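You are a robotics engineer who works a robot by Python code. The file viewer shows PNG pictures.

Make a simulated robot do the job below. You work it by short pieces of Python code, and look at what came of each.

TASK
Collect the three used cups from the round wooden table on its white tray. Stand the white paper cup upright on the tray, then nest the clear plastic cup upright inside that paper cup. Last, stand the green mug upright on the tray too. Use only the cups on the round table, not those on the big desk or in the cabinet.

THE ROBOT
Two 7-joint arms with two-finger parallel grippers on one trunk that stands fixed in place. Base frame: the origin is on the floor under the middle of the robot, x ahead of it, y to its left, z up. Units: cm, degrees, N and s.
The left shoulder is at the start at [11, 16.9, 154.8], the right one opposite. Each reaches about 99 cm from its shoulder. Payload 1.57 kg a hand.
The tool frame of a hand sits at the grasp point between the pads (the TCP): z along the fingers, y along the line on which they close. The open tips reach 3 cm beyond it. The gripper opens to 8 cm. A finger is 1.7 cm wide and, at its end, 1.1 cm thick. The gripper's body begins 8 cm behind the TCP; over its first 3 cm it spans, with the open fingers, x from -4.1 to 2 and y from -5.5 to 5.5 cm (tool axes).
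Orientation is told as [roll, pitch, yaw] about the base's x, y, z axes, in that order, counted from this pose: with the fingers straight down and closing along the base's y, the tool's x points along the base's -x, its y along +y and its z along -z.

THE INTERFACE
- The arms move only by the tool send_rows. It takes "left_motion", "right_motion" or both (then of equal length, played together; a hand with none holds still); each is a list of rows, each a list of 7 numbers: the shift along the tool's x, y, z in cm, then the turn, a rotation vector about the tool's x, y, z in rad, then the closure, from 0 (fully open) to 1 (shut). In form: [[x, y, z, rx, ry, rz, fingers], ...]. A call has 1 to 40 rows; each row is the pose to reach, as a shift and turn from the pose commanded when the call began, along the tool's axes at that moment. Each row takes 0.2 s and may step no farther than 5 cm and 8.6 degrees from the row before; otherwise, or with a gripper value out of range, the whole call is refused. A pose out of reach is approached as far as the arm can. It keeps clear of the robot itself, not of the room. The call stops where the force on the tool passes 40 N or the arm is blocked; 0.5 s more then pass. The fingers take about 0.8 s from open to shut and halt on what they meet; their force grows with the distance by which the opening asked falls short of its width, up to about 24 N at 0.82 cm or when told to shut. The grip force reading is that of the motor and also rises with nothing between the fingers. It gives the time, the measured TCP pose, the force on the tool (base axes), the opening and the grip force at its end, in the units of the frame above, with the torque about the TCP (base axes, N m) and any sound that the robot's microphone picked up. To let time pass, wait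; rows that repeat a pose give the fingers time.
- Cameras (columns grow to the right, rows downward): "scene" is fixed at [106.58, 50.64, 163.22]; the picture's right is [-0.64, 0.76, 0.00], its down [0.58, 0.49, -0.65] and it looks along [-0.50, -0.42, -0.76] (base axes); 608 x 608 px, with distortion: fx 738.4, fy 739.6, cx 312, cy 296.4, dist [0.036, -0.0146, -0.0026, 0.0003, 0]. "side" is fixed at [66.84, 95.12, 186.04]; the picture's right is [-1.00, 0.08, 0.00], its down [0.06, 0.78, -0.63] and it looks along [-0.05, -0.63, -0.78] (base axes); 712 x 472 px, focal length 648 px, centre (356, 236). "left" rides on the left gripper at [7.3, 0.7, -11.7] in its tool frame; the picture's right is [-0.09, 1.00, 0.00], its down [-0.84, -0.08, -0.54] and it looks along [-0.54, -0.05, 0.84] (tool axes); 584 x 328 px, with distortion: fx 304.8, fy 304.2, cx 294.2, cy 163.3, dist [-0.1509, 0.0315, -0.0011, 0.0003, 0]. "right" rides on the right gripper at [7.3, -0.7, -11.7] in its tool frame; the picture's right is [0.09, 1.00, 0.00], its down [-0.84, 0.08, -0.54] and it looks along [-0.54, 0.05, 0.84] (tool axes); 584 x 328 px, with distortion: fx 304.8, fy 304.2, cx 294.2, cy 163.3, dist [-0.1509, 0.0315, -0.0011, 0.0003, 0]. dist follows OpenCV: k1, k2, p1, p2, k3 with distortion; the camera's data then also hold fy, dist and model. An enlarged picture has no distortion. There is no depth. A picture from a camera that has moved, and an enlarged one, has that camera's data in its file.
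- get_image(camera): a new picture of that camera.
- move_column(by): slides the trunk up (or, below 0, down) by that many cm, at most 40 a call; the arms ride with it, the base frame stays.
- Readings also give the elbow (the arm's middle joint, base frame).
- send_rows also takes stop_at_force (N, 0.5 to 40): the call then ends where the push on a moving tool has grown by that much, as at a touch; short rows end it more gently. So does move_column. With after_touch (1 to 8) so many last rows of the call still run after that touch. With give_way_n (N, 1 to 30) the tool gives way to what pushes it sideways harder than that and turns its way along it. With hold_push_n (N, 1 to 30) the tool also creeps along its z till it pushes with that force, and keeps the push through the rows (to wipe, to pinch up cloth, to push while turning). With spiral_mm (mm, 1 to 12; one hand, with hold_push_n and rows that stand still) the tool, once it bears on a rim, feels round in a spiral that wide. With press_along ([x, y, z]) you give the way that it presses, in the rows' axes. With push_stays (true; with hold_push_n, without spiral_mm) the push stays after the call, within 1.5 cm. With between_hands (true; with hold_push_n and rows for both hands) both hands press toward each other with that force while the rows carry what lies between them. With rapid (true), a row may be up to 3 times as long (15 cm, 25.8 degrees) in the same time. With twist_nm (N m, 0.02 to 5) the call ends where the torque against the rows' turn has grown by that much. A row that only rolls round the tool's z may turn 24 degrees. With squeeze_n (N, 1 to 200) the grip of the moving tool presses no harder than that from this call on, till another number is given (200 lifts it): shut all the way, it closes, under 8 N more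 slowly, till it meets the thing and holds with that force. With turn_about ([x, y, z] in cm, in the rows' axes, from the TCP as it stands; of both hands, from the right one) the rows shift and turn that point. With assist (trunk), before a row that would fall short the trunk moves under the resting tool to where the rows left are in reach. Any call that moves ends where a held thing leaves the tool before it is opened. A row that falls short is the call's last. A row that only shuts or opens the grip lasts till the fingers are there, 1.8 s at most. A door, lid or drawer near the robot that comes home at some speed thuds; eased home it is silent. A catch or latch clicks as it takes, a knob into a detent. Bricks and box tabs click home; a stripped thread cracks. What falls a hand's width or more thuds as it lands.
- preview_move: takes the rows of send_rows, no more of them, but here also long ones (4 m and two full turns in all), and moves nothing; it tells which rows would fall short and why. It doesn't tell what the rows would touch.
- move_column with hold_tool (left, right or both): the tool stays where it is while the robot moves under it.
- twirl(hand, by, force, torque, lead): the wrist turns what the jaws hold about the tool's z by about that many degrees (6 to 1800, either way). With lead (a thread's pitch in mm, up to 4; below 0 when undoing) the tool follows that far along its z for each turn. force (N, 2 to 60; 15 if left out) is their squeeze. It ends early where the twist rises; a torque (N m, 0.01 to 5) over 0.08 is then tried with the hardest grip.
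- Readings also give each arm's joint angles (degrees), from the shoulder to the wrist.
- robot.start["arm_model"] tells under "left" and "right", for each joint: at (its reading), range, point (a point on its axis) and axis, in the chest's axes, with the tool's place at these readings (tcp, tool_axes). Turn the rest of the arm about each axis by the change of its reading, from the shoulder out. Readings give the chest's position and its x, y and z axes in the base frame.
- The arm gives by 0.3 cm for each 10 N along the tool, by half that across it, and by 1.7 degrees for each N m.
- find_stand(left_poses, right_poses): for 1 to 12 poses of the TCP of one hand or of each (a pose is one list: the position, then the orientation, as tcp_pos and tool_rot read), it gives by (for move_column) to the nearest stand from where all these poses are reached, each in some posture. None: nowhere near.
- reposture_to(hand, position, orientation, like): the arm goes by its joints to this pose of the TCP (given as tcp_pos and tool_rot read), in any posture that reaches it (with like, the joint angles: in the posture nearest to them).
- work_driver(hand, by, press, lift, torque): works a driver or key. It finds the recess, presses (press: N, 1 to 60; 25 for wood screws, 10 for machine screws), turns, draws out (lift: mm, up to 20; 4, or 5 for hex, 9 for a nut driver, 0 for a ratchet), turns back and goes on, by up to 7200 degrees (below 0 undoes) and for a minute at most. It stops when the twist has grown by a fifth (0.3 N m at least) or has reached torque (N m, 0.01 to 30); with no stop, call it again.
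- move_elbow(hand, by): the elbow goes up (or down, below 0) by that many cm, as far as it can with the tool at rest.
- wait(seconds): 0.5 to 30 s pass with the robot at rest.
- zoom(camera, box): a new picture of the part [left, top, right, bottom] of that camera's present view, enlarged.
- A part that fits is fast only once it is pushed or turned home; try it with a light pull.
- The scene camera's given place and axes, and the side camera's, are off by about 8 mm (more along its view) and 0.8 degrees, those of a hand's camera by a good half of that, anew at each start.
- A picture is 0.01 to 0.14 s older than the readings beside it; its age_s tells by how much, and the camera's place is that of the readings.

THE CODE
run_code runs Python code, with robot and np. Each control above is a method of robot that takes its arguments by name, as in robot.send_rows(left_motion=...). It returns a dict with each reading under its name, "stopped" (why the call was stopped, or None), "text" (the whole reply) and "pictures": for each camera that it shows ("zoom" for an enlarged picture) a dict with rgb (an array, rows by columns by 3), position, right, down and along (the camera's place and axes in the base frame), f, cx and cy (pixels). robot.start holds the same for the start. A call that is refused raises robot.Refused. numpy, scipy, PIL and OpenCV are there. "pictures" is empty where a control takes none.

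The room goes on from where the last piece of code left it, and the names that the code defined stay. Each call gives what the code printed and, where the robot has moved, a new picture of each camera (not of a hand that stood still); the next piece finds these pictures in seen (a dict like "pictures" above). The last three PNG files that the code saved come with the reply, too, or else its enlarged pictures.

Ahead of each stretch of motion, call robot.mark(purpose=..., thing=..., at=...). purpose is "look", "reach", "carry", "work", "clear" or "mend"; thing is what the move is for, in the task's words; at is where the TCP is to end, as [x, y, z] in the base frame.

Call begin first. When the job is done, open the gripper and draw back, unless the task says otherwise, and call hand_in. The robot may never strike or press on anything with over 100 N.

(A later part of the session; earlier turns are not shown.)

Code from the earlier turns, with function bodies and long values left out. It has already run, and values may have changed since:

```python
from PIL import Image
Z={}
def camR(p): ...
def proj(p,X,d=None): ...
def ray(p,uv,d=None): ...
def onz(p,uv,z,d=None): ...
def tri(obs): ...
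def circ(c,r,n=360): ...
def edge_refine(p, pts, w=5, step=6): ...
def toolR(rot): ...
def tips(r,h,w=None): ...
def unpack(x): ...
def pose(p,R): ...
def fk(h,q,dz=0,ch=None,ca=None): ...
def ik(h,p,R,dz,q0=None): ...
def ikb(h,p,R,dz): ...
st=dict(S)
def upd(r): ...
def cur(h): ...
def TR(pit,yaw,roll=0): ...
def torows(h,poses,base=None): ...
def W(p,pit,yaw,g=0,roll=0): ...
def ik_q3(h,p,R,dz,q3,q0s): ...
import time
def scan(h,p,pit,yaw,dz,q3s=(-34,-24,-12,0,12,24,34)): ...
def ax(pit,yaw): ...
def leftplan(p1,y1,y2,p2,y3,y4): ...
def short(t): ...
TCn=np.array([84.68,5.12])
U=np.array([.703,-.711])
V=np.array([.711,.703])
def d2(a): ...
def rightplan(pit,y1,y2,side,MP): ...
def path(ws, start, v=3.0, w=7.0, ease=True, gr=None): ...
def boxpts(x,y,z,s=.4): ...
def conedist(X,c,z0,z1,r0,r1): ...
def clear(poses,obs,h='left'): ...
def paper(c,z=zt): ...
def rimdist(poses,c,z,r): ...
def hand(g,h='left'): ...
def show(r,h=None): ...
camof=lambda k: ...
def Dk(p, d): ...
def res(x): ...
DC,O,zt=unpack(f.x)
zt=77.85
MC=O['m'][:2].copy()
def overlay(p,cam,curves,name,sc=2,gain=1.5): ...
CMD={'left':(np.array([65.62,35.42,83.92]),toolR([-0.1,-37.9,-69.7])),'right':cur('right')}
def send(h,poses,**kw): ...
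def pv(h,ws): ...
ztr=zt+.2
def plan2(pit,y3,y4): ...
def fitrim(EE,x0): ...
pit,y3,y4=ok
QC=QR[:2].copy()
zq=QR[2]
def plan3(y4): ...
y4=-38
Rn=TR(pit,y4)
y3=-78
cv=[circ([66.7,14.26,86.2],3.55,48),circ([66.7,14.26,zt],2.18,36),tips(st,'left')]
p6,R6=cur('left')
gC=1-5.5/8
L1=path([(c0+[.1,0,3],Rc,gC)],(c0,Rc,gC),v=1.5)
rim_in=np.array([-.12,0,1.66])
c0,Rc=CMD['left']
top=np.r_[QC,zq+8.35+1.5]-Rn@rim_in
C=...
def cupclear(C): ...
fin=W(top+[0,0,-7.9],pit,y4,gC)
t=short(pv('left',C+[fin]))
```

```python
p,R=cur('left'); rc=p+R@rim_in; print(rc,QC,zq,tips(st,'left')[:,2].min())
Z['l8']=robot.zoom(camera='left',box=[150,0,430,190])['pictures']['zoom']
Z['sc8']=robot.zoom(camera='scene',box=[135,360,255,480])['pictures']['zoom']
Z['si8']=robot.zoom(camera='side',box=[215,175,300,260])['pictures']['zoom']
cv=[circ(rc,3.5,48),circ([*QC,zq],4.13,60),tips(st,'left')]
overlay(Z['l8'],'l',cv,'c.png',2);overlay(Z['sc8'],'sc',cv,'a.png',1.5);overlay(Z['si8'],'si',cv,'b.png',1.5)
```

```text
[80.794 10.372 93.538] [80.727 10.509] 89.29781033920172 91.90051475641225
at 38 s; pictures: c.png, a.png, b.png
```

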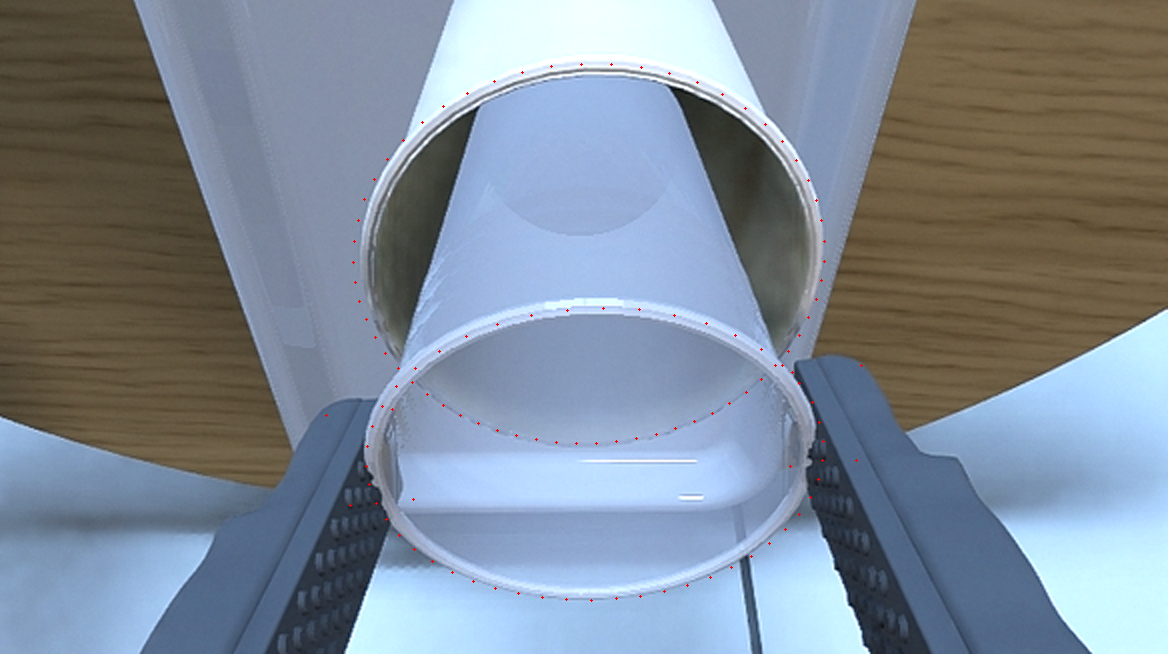

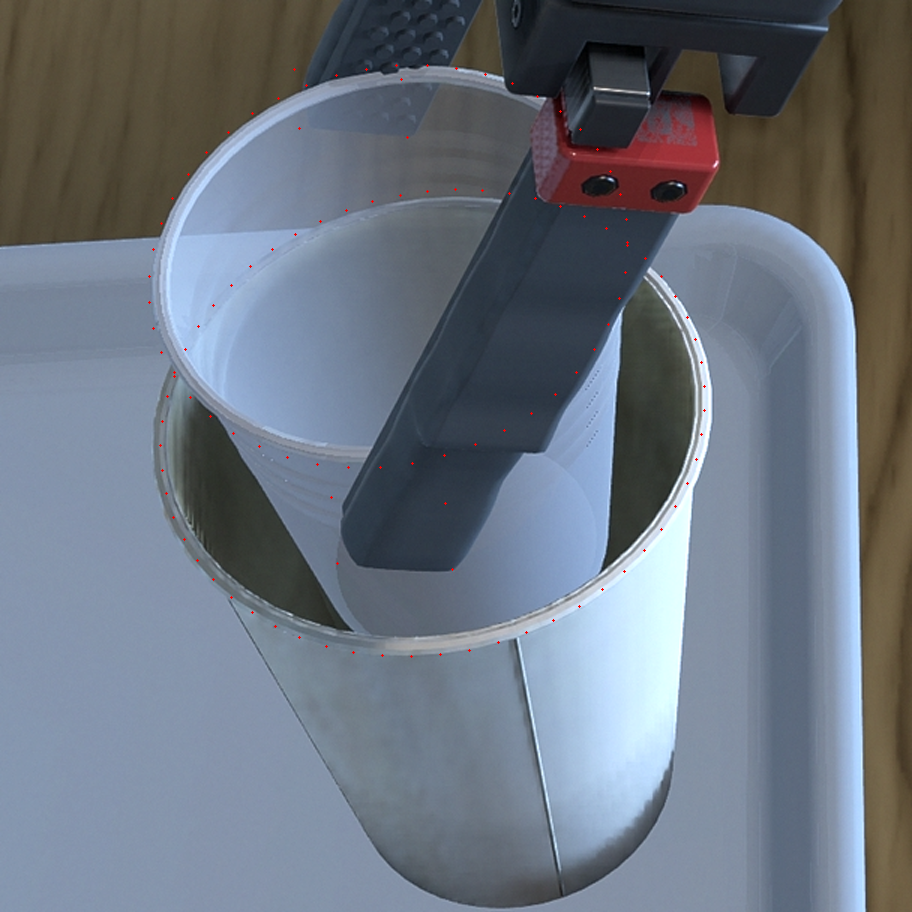

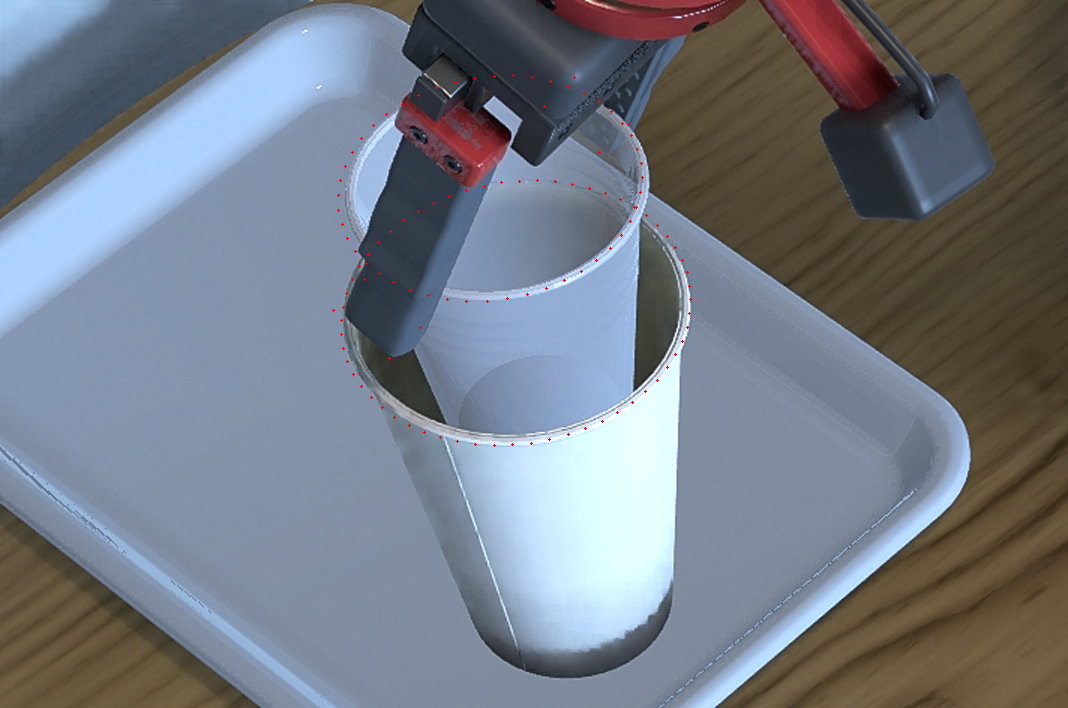

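```python
c0,Rc=CMD['left']; low=c0+[0,.05,-2.25]
Dn=path([(low,Rc,gC)],(c0,Rc,gC),v=1.0)
back=[(low,Rc,0)]+path([(low+[-.8,.8,3],Rc,0),W([72,27,101],28,-48,0)],(low,Rc,0),v=3.2)
t=short(pv('left',Dn+back)); print(t,len(Dn),len(back))
if t=='OK':
    robot.mark(purpose='carry',thing='clear plastic cup',at=[float(x) for x in low.round(1)])
    r=send('left',Dn,stop_at_force=3)
    print(tips(st,'left')[:,2].min())
    if not r['stopped']:
        robot.mark(purpose='clear',thing='clear plastic cup',at=[72,27,101])
        r=send('left',back)
```

```text
OK 5 10
stopped: None t 39.9
left {'tcp_pos': [80.01, 10.83, 92.53], 'tool_rot': [-0.3, -23.7, -38.3], 'wrist_force': [0.2, -1.0, 0.0], 'ft_torque': [-0.02, -0.01, -0.01], 'grip_width': 6.51, 'finger_force': 3.6, 'joint angles': [13.8, 29.5, -8.6, 5.7, 13.3, -30.6, -32.6], 'elbow': [52.66, 19.67, 112.82]}
  > left joints allow a turn about the tool's z of: [140.0, -220.0]
  > trunk travel left (down, up): [-58.1, 30.9]
  > chest position: [0.43, 0.05, 118.13]
  > chest axes: [[1.0, 0.0, -0.0038], [0.0, 1.0, -0.0002], [0.0038, 0.0002, 1.0]]
aim [80.11 11.04 92.77]
89.42051475641225
stopped: None t 42.7
left {'tcp_pos': [72.15, 27.07, 100.91], 'tool_rot': [-0.5, -27.8, -48.3], 'wrist_force': [-0.8, -0.5, -0.1], 'ft_torque': [0.01, -0.03, 0.01], 'grip_width': 8.01, 'finger_force': 0.1, 'joint angles': [55.4, 30.0, -22.9, 8.1, 24.5, -35.2, -47.8], 'elbow': [45.51, 35.07, 117.22]}
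  > left joints allow a turn about the tool's z of: [120.0, -220.0]
  > trunk travel left (down, up): [-58.1, 30.9]
  > chest position: [0.46, 0.13, 120.22]
  > chest axes: [[1.0, 0.0001, -0.0036], [-0.0001, 1.0, -0.0007], [0.0036, 0.0007, 1.0]]
aim [ 72.  27. 101.]
at 43 s; pictures: scene, left, side
```

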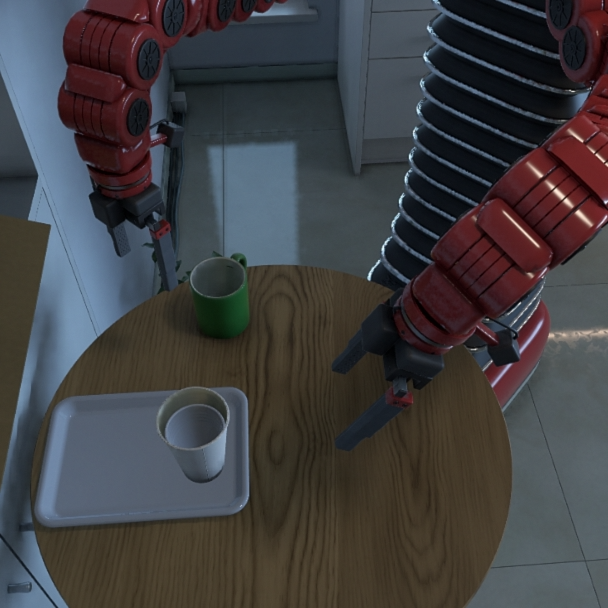

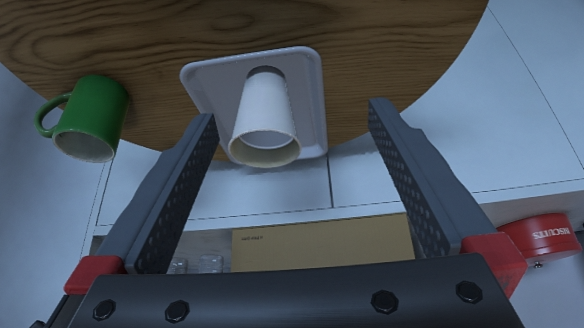

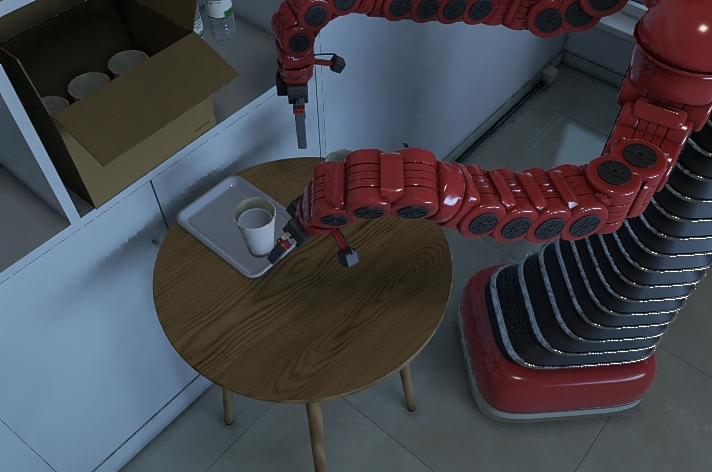

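```python
Z['sc9']=robot.zoom(camera='scene',box=[135,370,255,490])['pictures']['zoom']
Z['si9']=robot.zoom(camera='side',box=[215,185,300,270])['pictures']['zoom']
Z['l9_m']=robot.zoom(camera='left',box=[20,60,150,175])['pictures']['zoom']
print({k:v for k,v in st.items() if k.startswith('right')})
```

```text
{'right_tcp_pos': [70.83, -7.55, 96.22], 'right_tool_rot': [0.0, 0.2, 0.0], 'right_wrist_force': [0.5, 0.1, 1.0], 'right_ft_torque': [0.03, 0.0, -0.01], 'right_grip_width': 7.99, 'right_finger_force': 0.0, 'right_joint angles': [13.3, 34.4, -14.7, 1.3, 6.7, -35.5, 17.4], 'right_elbow': [51.87, -13.6, 121.72]}
at 43 s; pictures: 176_zoom.png, 177_zoom.png, 178_zoom.png
```

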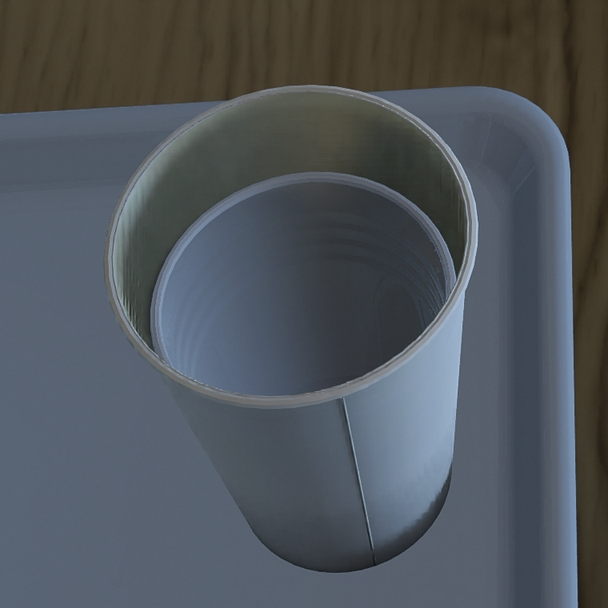

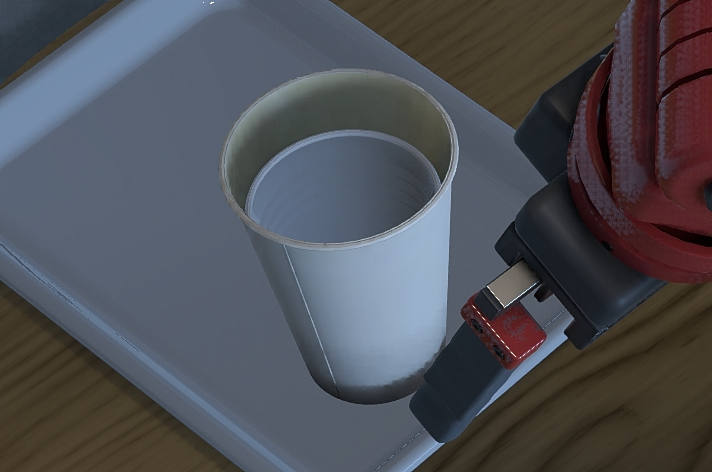

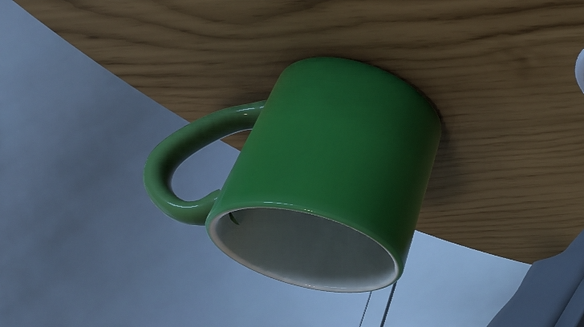

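```python
E9={'sc9':edge_refine(Z['sc9'],[(104,262),(300,85),(478,232),(275,408),(168,126),(430,125),(420,348),(145,358)],w=3),
    'si9':edge_refine(Z['si9'],[(219,172),(345,69),(459,150),(330,249),(262,95),(428,92),(425,213),(250,222)],w=3)}
q9,s9=fitrim(E9,[*QC,zq,4.2,0,0]); print(q9,s9)
QC=q9[:2].copy(); OBS={'paper':[(QC,ztr,q9[2],2.7,4.24)]}
hp=tri([(Z['l9_m'],(147,175),Dk(Z['l9_m'],DC['l'])),(Z['l_m'],(178,80),Dk(Z['l_m'],DC['l']))]); print('handle',hp,np.degrees(np.arctan2(*(hp[0][:2]-MC)[::-1]))%360,np.linalg.norm(hp[0][:2]-MC))
overlay(Z['l9_m'],'l',[circ(O['m'][:3],O['m'][3],48),circ([*MC,zt+.3],3.85,48)],'c.png',2)
CMD['right']=cur('right')
zm=87.25; HA=200
def mugpts(c,z,ha):
    X=np.vstack([circ([c[0],c[1],z+h],4,48) for h in np.linspace(0,9.4,8)])
    H=np.array([[*(c+r*d2(ha)+s*d2(ha+90)),z+h] for r in (5,6,7,7.7) for s in(-.7,.7) for h in ((2,8.3) if r<6.5 else (4,6,8))])
    return np.vstack([X,H])
def plan4(pit,y1,y2,MP,gO=1-3.4/8):
    a=ax(pit,y1); Rg=TR(pit,y1)
    mid=np.r_[MC+3.45*d2(y1-90)+.15*d2(y1),zm-1.3]      # finger centre line crosses here
    g=mid+(1.9-3)*a
    inh=Rg.T@(np.r_[MC,zt]-g); Rp=TR(pit,y2); pl=np.r_[MP,ztr]-Rp@inh
    A=path([W(g+[0,0,5]-1.5*a,pit-3,y1-4,gO),W(g+[0,0,3.2]-1*a,pit,y1,gO)],(*CMD['right'],0),v=2.5,w=6.5)
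    B=path([W(g,pit,y1,gO)],A[-1],v=1.4)
    def at(c,dz,y): return W(np.r_[c,zt+dz]-TR(pit,y)@inh,pit,y,1)
    C=path([at(MC+[.8,0],2.5,y1-2),at((MC+MP)/2+[0,-1.6],3.6,(y1+y2)/2),at(MP+[-2,-1.3],3.3,y2+1),at(MP,1.2,y2)],(g,Rg,1),v=2.4,w=5)
    Dn=[W(pl,pit,y2,1)]
    F=path([W(pl+[0,0,3]-1.5*ax(pit,y2),pit,y2,gO),W([72,-9,98],pit-5,y2+15,gO)],(pl,Rp,gO),v=3)
    m=99
    for p,R,_ in C+Dn:
        c=p+R@inh; yaw=np.degrees(np.arctan2(-R[0,1],R[1,1]))
        m=min(m,conedist(mugpts(c[:2],c[2],HA-y1+yaw),*OBS['paper'][0]).min())
    return A,B,C,Dn,F,g,pl,inh,m
MP=TCn+3.6*U-1.2*V; print(MP)
for pit,y1,y2 in ((36,55,15),(40,55,15),(40,55,22),(43,55,22),(40,65,22),(40,45,18),(45,60,25)):
    A,B,C,Dn,F,g,pl,inh,m=plan4(pit,y1,y2,MP)
    print(pit,y1,y2,len(A+B+C+Dn+F),short(pv('right',(A+B+C+Dn+F)[:40])),round(m,1),clear(A+B+C+Dn+F,OBS,'right'))
```

```text
[80.918 10.763 89.259  4.236 -0.012  0.012] 0.047693272789863336
handle (array([55.828, -7.139, 83.985]), [0.56, 0.56]) 205.22713869653225 7.352744214114854
[86.358  1.717]
36 55 15 42 row 5, 6, 7, 8, 9, 10, 11, 12, 13, 14, 15, 16, 17, 18, 19, 20, 21, 30, 31, 32, 33 row 5: joint 3, 6 at its end ; short by 0.6 cm and 3.0  2.0 {'b-flap': (2.07, 34), 'b-paper': (5.66, 31)}
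40 55 15 42 row 5, 6, 7, 8, 9, 10, 11, 12, 13, 14, 15, 16, 17, 18, 19, 20, 21, 22 row 5: joint 3, 6 at its end ; short by 0.9 cm and 6.0  2.0 {'b-flap': (3.25, 34), 'b-paper': (5.57, 31)}
40 55 22 42 row 5, 6, 7, 8, 9, 10, 11, 12, 13, 14, 15, 16, 17, 18, 19, 20, 21, 22, 31, 32 row 5: joint 3, 6 at its end ; short by 0.9 cm and 6.0  2.4 {'b-flap': (2.69, 34)}
43 55 22 42 row 5, 6, 7, 8, 9, 10, 11, 12, 13, 14, 15, 16, 17, 18, 19, 20, 21, 22 row 5: joint 3, 6 at its end ; short by 1.1 cm and 8.0  2.4 {'b-flap': (3.63, 34)}
40 65 22 44 row 6, 7, 8, 9, 10, 11, 12, 13, 14, 15, 16, 17, 18, 19, 20, 21, 33, 34 row 6: joint 3, 6 at its end ; short by 0.9 cm and 8.0  1.6 {'b-flap': (2.69, 36)}
40 45 18 41 row 4, 5, 6, 7, 8, 9, 10, 11, 12, 13, 14, 15, 16, 17, 18, 19, 20, 21, 22 row 4: joint 3, 6 at its end ; short by 0.7 cm and 3.0  2.4 {'b-flap': (2.97, 33), 'b-paper': (5.91, 30)}
45 60 25 43 row 5, 6, 7, 8, 9, 10, 11, 12, 13, 14, 15, 16, 17, 18, 19, 20, 21, 22, 23 row 5: joint 3, 6 at its end ; short by 0.7 cm and 6.0  2.4 {'b-flap': (4.1, 35)}
at 43 s; pictures: scene, side, c.png
```

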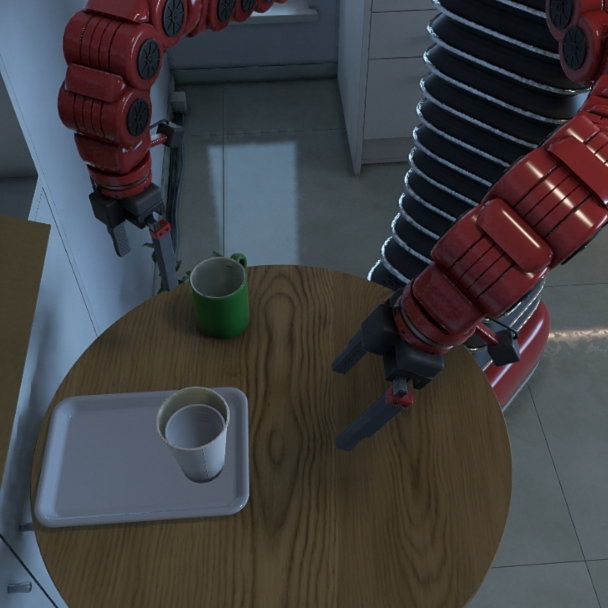

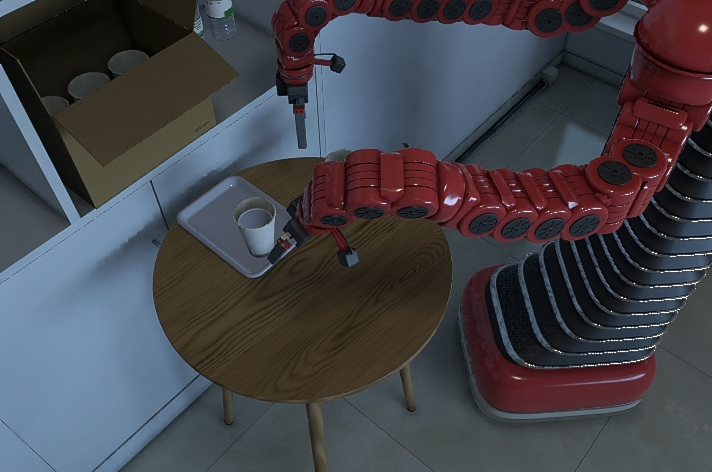

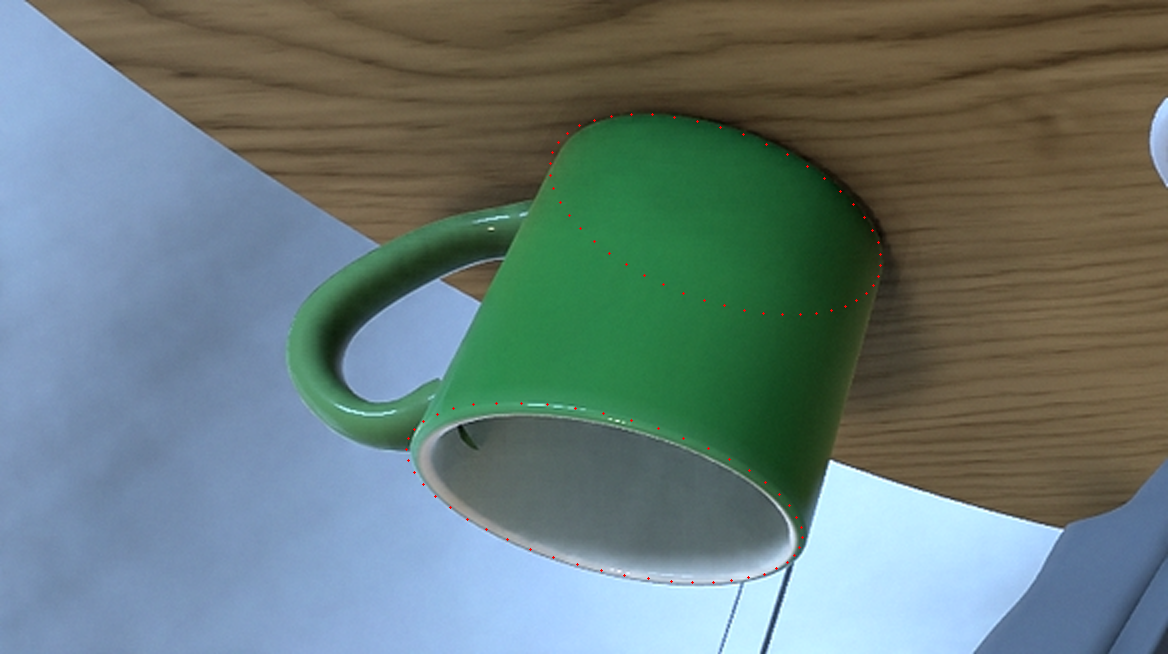

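```python
def scanR(p,pit,yaw,dz,q3s=(-34,-24,-12,0,12,24,34)):
    print(np.round(p,1),pit,yaw,dz)
    for q3 in q3s:
        for q in ik_q3('right',np.array(p),TR(pit,yaw),dz,q3,[[10-q3,15,0,25,q3*1.5,-30,0],[10-q3,33,0,-10,0,-10,0]]):
            print('    ',q.round(0),fk('right',q,dz)[2][3].round(0))
for y1 in (60,80):
    A,B,C,Dn,F,g,pl,inh,m=plan4(42,y1,20,MP)
    scanR(g,42,y1,-25); scanR(A[-1][0],42,y1,-25)
scanR(pl,42,20,-26)
for dz in (0,-3,-6):
  for pit,y1,y2 in ((42,60,20),(42,75,22),(42,90,22)):
    A,B,C,Dn,F,g,pl,inh,m=plan4(pit,y1,y2,MP)
    ws=[(p+[0,0,dz],R,gg) for p,R,gg in (A+B+C+Dn)]
    print(dz,pit,y1,y2,len(ws),short(pv('right',ws[:40])),round(m,1))
```

```text
[65.2 -6.2 86.8] 42 60 -25
     [ 56.  31. -34.  -7.  49. -15. -78.] [ 46. -27. 116.]
     [  42.   33.  -24.  -15.   85.  -13. -126.] [ 49. -27. 119.]
     [  2.  15.  12.  26.  66. -38. -29.] [ 43. -26.  92.]
     [-11.  15.  24.  23.  79. -34. -33.] [ 41. -27.  96.]
     [ -15.   33.   24.  -15.   48.  -16. -130.] [ 48. -23. 120.]
     [-25.  13.  34.  18.  89. -31. -44.] [ 39. -25. 100.]
     [ -32.   33.   34.  -10.   38.  -21. -117.] [ 45. -19. 118.]
[64.8 -6.8 90.7] 42 60 -25
     [ 56.  35. -34. -10.  69. -15. -91.] [ 45. -27. 121.]
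     [ -9.  16.  24.  24.  82. -36. -28.] [ 42. -28.  97.]
     [ -14.   36.   24.  -16.   40.  -16. -123.] [ 47. -24. 123.]
     [-22.  15.  34.  20.  91. -33. -38.] [ 40. -26. 101.]
     [ -30.   36.   34.  -11.   28.  -21. -111.] [ 44. -20. 121.]
[65.8 -5.2 86.8] 42 80 -25
     [ 51.  15. -34.  13.  -0. -37. -76.] [ 44. -21. 101.]
     [ 56.  21. -34.   6.  15. -30. -72.] [ 45. -26. 106.]
     [ 43.  30. -24.  -6.  46. -21. -94.] [ 50. -27. 115.]
     [  27.   32.  -12.  -11.   54.  -20. -115.] [ 52. -25. 118.]
     [  12.   32.    0.  -13.   50.  -20. -123.] [ 53. -24. 119.]
     [ -1.  17.  12.  20.  68. -39. -56.] [ 46. -24.  95.]
     [  -3.   32.   12.  -12.   43.  -22. -124.] [ 52. -22. 119.]
     [-16.  17.  24.  16.  78. -37. -65.] [ 44. -23.  98.]
     [ -21.   31.   24.   -8.   38.  -26. -120.] [ 49. -19. 117.]
     [-35.  19.  34.   8.  75. -36. -87.] [ 43. -18. 104.]
     [ -38.   25.   34.    0.   52.  -34. -107.] [ 45. -15. 110.]
[65.7 -5.8 90.7] 42 80 -25
     [ 57.  26. -34.   3.  28. -28. -71.] [ 46. -28. 111.]
     [ 43.  33. -24.  -7.  53. -22. -97.] [ 49. -27. 119.]
     [  27.   34.  -12.  -12.   56.  -21. -115.] [ 52. -25. 122.]
     [  12.   34.    0.  -13.   49.  -21. -121.] [ 52. -24. 123.]
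     [  -3.   34.   12.  -12.   39.  -22. -121.] [ 51. -23. 122.]
     [-14.  19.  24.  17.  81. -39. -60.] [ 45. -24. 100.]
     [ -20.   34.   24.   -9.   32.  -26. -117.] [ 49. -20. 120.]
     [-31.  19.  34.  11.  79. -38. -77.] [ 43. -20. 104.]
     [ -37.   30.   34.   -1.   39.  -33. -110.] [ 46. -16. 115.]
[87.  -1.7 87. ] 42 20 -26
0 42 60 20 33 row 5, 6, 7, 8, 9, 10, 11, 12, 13, 14, 15, 16, 17, 18, 19, 20, 21, 22 row 5: joint 3, 6 at its end ; short by 0.5 cm and 4.0  2.0
0 42 75 22 37 row 7, 8, 9, 10, 11, 12, 13, 14, 15, 16, 17, 18, 19, 20, 21 row 7: joint 3, 6 at its end ; short by 0.7 cm and 7.0  0.4
0 42 90 22 42 row 10, 11, 12 row 10: joint 3, 6 at its end ; short by 0.6 cm and 8.0  -1.0
-3 42 60 20 33 row 5, 6, 7, 8, 9, 10, 11, 12, 33 row 5: joint 3, 6 at its end ; short by 0.4 cm and 3.0  2.0
-3 42 75 22 37 row 7, 8, 9, 10, 11, 12, 13, 36, 37 row 7: joint 3, 6 at its end ; short by 0.5 cm and 4.0  0.4
-3 42 90 22 42 OK -1.0
-6 42 60 20 33 row 31, 32, 33 row 31: the arm can't take that pose from this posture; short by 0.6 cm and 0.0  2.0
-6 42 75 22 37 row 35, 36, 37 row 35: the arm can't take that pose from this posture; short by 0.7 cm and 0.0  0.4
-6 42 90 22 42 row 40 row 40: the arm can't take that pose from this posture; short by 0.8 cm and 0.0  -1.0
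at 43 s; pictures: scene, side
```

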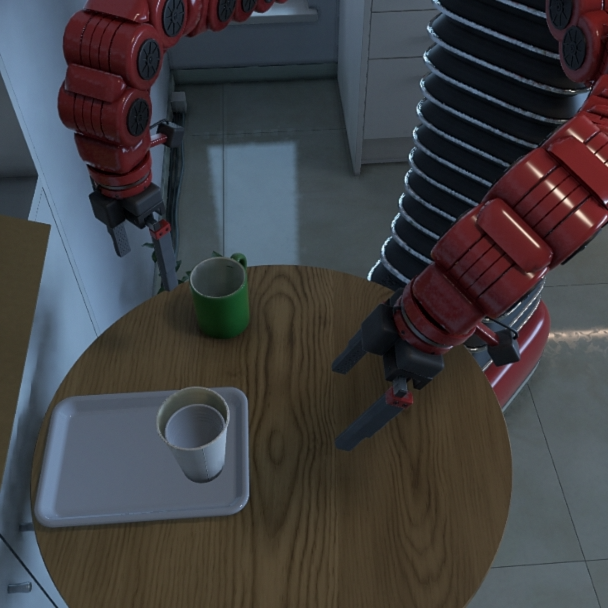

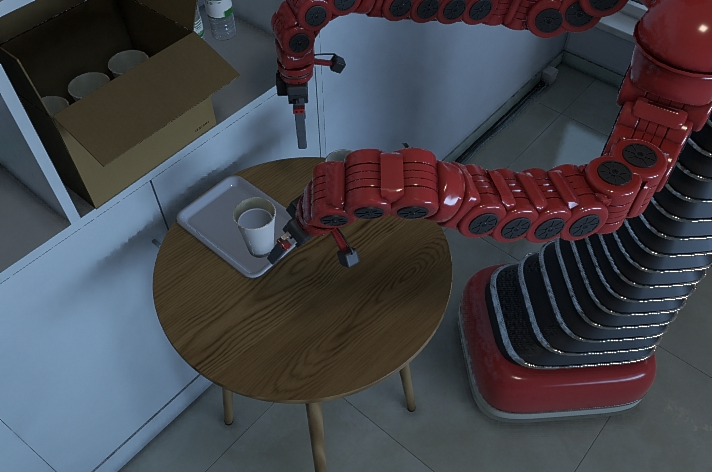

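```python
fl=onz(Z['sc_t'],[(518,178),(520,402),(88,425),(127,205)],ztr,Dk(Z['sc_t'],DC['sc'])); print('floor corners uv',np.c_[(fl[:,:2]-TCn)@U,(fl[:,:2]-TCn)@V])
fl=onz(Z['si_t'],[(320,107),(522,238),(378,358),(188,212)],ztr,Dk(Z['si_t'],DC['si'])); print(np.c_[(fl[:,:2]-TCn)@U,(fl[:,:2]-TCn)@V])
HA=204; MP=TCn+2.9*U-1.4*V; print(MP)
OBS2=dict(OBS); OBS2['mug']=[(MC,zt,zm,4,4)]
res4=[]
t0=time.time()
for pit,y1,y2 in ((44,65,22),(44,72,27)):
    A,B,C,Dn,F,g,pl,inh,m=plan4(pit,y1,y2,MP); gO=B[-1][2]
    for w in ([70.5,-7.5,91,10,10],[70,-8,90,20,25],[69.5,-7.5,91,25,10],[69,-7.5,91,15,45],[68,-7,91,35,30],[69,-8,88.5,30,40]):
        A=path([W(w[:3],w[3],w[4],gO*.7),W(g+[0,0,3.6],pit,y1,gO)],(*CMD['right'],0),v=2.5,w=7)
        B=path([W(g,pit,y1,gO)],A[-1],v=1.4)
        ws=A+B+C+Dn
        print(pit,y1,y2,w,len(A),len(ws),short(pv('right',ws[:40])),round(m,1),clear(A,OBS2,'right').get('f-mug'))
print(time.time()-t0)
```

```text
floor corners uv [[-10.513  -6.681]
 [-10.59    6.536]
 [ 10.953   6.248]
 [ 10.77   -6.452]]
[[11.036 -6.804]
 [-9.844 -7.612]
 [-9.717  6.668]
 [10.569  6.724]]
[85.723  2.074]
44 65 22 [70.5, -7.5, 91, 10, 10] 14 34 row 14 row 14: joint 3, 6 at its end ; short by 0.3 cm and 2.0  1.8 (0.19, 9)
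44 65 22 [70, -8, 90, 20, 25] 14 34 row 14 row 14: joint 3, 6 at its end ; short by 0.3 cm and 2.0  1.8 (-0.12, 9)
44 65 22 [69.5, -7.5, 91, 25, 10] 15 35 row 15 row 15: joint 3, 6 at its end ; short by 0.3 cm and 2.0  1.8 (0.3, 10)
44 65 22 [69, -7.5, 91, 15, 45] 14 34 row 14 row 14: joint 3, 6 at its end ; short by 0.4 cm and 2.0  1.8 (0.2, 10)
44 65 22 [68, -7, 91, 35, 30] 14 34 row 14 row 14: joint 3, 6 at its end ; short by 0.3 cm and 2.0  1.8 (0.33, 11)
44 65 22 [69, -8, 88.5, 30, 40] 14 34 row 14 row 14: joint 3, 6 at its end ; short by 0.3 cm and 1.0  1.8 (-1.06, 10)
44 72 27 [70.5, -7.5, 91, 10, 10] 15 35 OK 1.8 (0.18, 9)
44 72 27 [70, -8, 90, 20, 25] 15 35 OK 1.8 (-0.08, 10)
44 72 27 [69.5, -7.5, 91, 25, 10] 16 36 OK 1.8 (0.3, 10)
44 72 27 [69, -7.5, 91, 15, 45] 15 35 OK 1.8 (0.2, 11)
44 72 27 [68, -7, 91, 35, 30] 15 35 OK 1.8 (0.33, 12)
44 72 27 [69, -8, 88.5, 30, 40] 15 35 OK 1.8 (-0.97, 11)
2.376283645629883
at 43 s; pictures: scene, side
```

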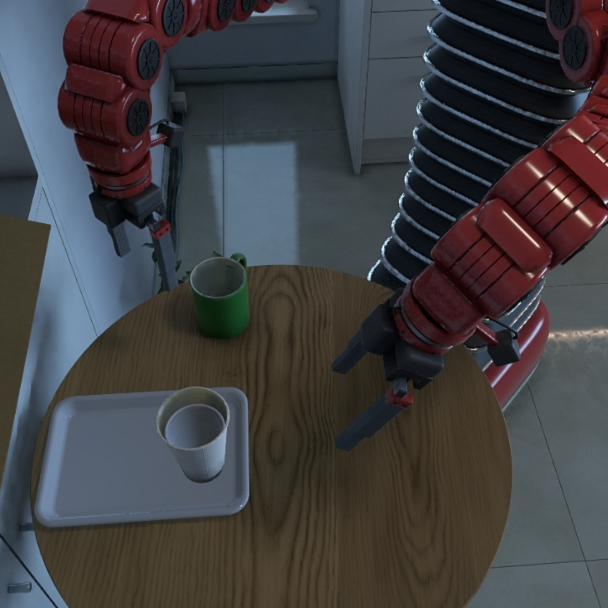

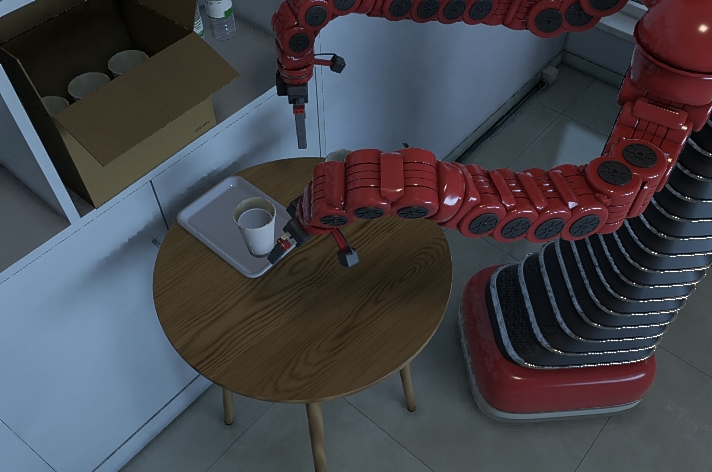

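```python
for pit,y1,y2 in ((44,72,27),(44,76,28),(46,78,30),(44,80,30),(42,76,26)):
    A,B,C,Dn,F,g,pl,inh,m=plan4(pit,y1,y2,MP); gO=B[-1][2]
    for w in ([69,-7,92.3,22,40],[68,-6.5,92.3,28,45],[69.5,-7,92,15,35]):
        A=path([W(w[:3],w[3],w[4],gO*.7),W(g+[0,0,4.4],pit,y1,gO)],(*CMD['right'],0),v=2.5,w=7.5)
        B=path([W(g,pit,y1,gO)],A[-1],v=1.6)
        ws=A+B+C+Dn
        print(pit,y1,y2,w,len(A),len(ws),short(pv('right',ws[:40])),round(m,1),clear(A,OBS2,'right').get('f-mug'),clear(C+Dn,OBS,'right'))
```

```text
44 72 27 [69, -7, 92.3, 22, 40] 14 34 OK 1.8 (1.11, 11) {'b-flap': (5.51, 11)}
44 72 27 [68, -6.5, 92.3, 28, 45] 14 34 OK 1.8 (1.14, 13) {'b-flap': (5.51, 11)}
44 72 27 [69.5, -7, 92, 15, 35] 14 34 OK 1.8 (1.03, 10) {'b-flap': (5.51, 11)}
44 76 28 [69, -7, 92.3, 22, 40] 14 34 OK 1.4 (1.1, 11) {'b-flap': (5.46, 11)}
44 76 28 [68, -6.5, 92.3, 28, 45] 14 34 OK 1.4 (1.14, 13) {'b-flap': (5.46, 11)}
44 76 28 [69.5, -7, 92, 15, 35] 14 34 OK 1.4 (1.03, 10) {'b-flap': (5.46, 11)}
46 78 30 [69, -7, 92.3, 22, 40] 15 35 OK 1.4 (1.11, 12) {}
46 78 30 [68, -6.5, 92.3, 28, 45] 15 35 OK 1.4 (1.17, 14) {}
46 78 30 [69.5, -7, 92, 15, 35] 15 35 OK 1.4 (1.03, 10) {}
44 80 30 [69, -7, 92.3, 22, 40] 15 36 OK 1.1 (1.1, 12) {'b-flap': (5.36, 12)}
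44 80 30 [68, -6.5, 92.3, 28, 45] 15 36 OK 1.1 (1.14, 14) {'b-flap': (5.36, 12)}
44 80 30 [69.5, -7, 92, 15, 35] 15 36 OK 1.1 (1.04, 11) {'b-flap': (5.36, 12)}
42 76 26 [69, -7, 92.3, 22, 40] 14 35 OK 1.1 (1.09, 11) {'b-flap': (4.89, 12)}
42 76 26 [68, -6.5, 92.3, 28, 45] 14 35 OK 1.1 (1.12, 13) {'b-flap': (4.89, 12)}
42 76 26 [69.5, -7, 92, 15, 35] 14 35 OK 1.1 (1.03, 10) {'b-flap': (4.89, 12)}
at 43 s; pictures: scene, side
```

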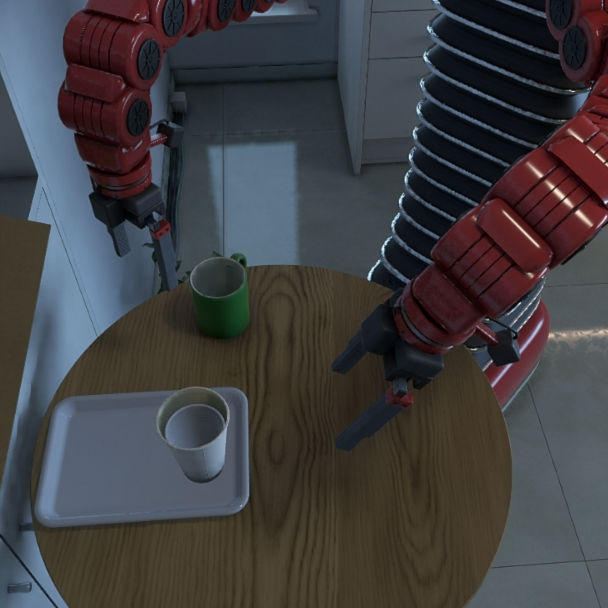

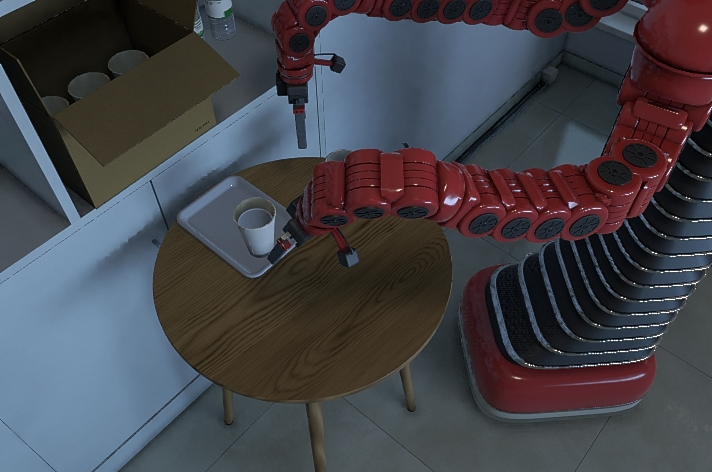

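```python
pit,y1,y2=44,74,30
A,B,C,Dn,F,g,pl,inh,m=plan4(pit,y1,y2,MP); gO=B[-1][2]
A=path([W([68.5,-6.8,92.5],25,43,gO*.7),W(g+[0,0,4.5],pit,y1,gO)],(*CMD['right'],0),v=2.5,w=7.5)
B=path([W(g,pit,y1,gO)],A[-1],v=1.6)
t=short(pv('right',A+B+C+Dn)); print(t,m,g)
if t=='OK':
    robot.mark(purpose='reach',thing='green mug',at=[float(x) for x in g.round(1)])
    r=send('right',A)
    Z['r10']=robot.zoom(camera='right',box=[150,0,450,200])['pictures']['zoom']
    overlay(Z['r10'],'r',[circ(O['m'][:3],O['m'][3],72),circ([*MC,zt+.3],3.85,48),tips(st,'right')],'c.png',2)
```

```text
OK 1.8013360782543053 [65.627 -5.547 86.741]
stopped: None t 47.0
right {'tcp_pos': [65.41, -5.62, 91.47], 'tool_rot': [0.3, -43.9, 73.7], 'wrist_force': [-0.8, -0.5, -0.1], 'ft_torque': [0.03, 0.0, -0.02], 'grip_width': 3.49, 'finger_force': 0.0, 'joint angles': [46.0, 13.9, -33.7, 17.9, -3.4, -39.7, -71.8], 'elbow': [42.13, -19.13, 103.17]}
  > right joints allow a turn about the tool's z of: [240.0, -100.0]
  > trunk travel left (down, up): [-60.2, 28.8]
  > chest position: [0.27, 0.06, 120.62]
  > chest axes: [[1.0, -0.0001, -0.0032], [0.0, 1.0, -0.0005], [0.0032, 0.0005, 1.0]]
aim [65.63 -5.55 91.24]
at 47 s; pictures: scene, right, side, c.png
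```

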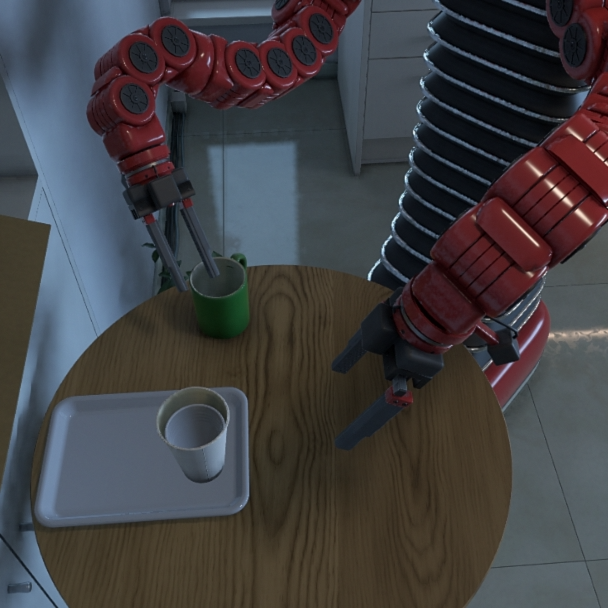

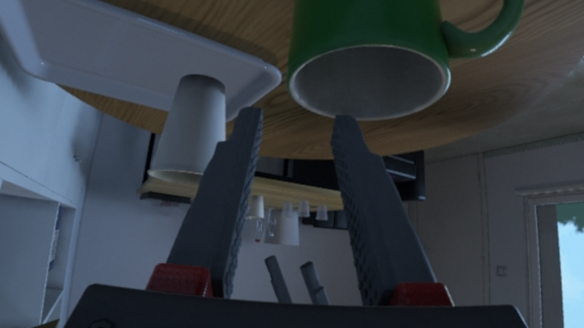

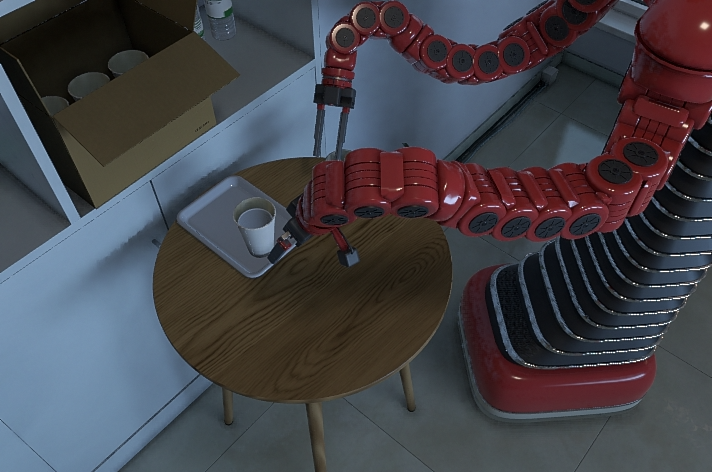

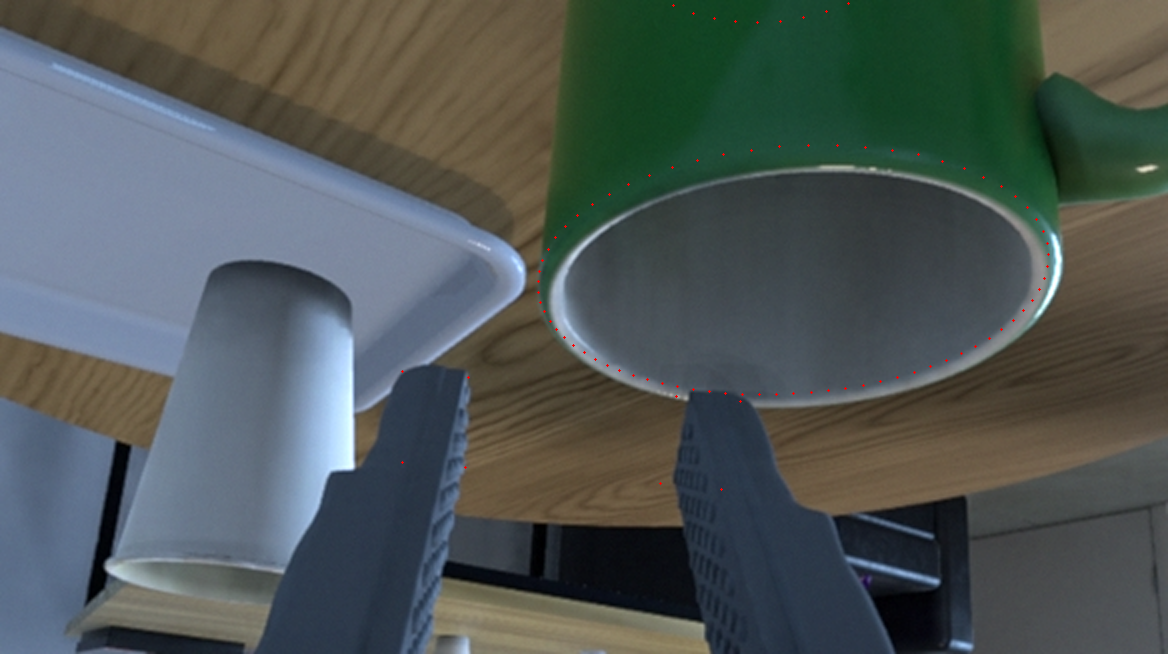

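```python
B=path([W(g,pit,y1,gO)],(*CMD['right'],gO),v=1.5)
t=short(pv('right',B+C+Dn)); print(t)
if t=='OK':
    robot.mark(purpose='reach',thing='green mug',at=[float(x) for x in g.round(1)])
    r=send('right',B+[W(g,pit,y1,1)])
    S11=dict(st)
    Z['r11']=robot.zoom(camera='right',box=[170,0,530,220])['pictures']['zoom']
    Z['sc11']=robot.zoom(camera='scene',box=[160,230,280,350])['pictures']['zoom']
    cv=[circ(O['m'][:3],O['m'][3],72),circ([*MC,zt+.3],3.85,48),tips(st,'right')]
    overlay(Z['r11'],'r',cv,'c.png',2); overlay(Z['sc11'],'sc',cv,'a.png',1.5)
```

```text
OK
stopped: None t 49.1
right {'tcp_pos': [65.3, -5.59, 87.21], 'tool_rot': [0.4, -43.7, 73.6], 'wrist_force': [-0.4, 0.7, 1.7], 'ft_torque': [-0.09, 0.12, -0.04], 'grip_width': 1.01, 'finger_force': 24.3, 'joint angles': [43.1, 12.9, -30.7, 18.1, -1.7, -38.8, -75.0], 'elbow': [42.17, -18.68, 100.28]}
  > right joints allow a turn about the tool's z of: [240.0, -100.0]
  > trunk travel left (down, up): [-60.2, 28.8]
  > chest position: [0.38, 0.06, 120.11]
  > chest axes: [[1.0, 0.0, -0.0029], [0.0, 1.0, -0.0006], [0.0029, 0.0006, 1.0]]
aim [65.63 -5.55 86.74]
at 49 s; pictures: scene, right, side, c.png, a.png
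```

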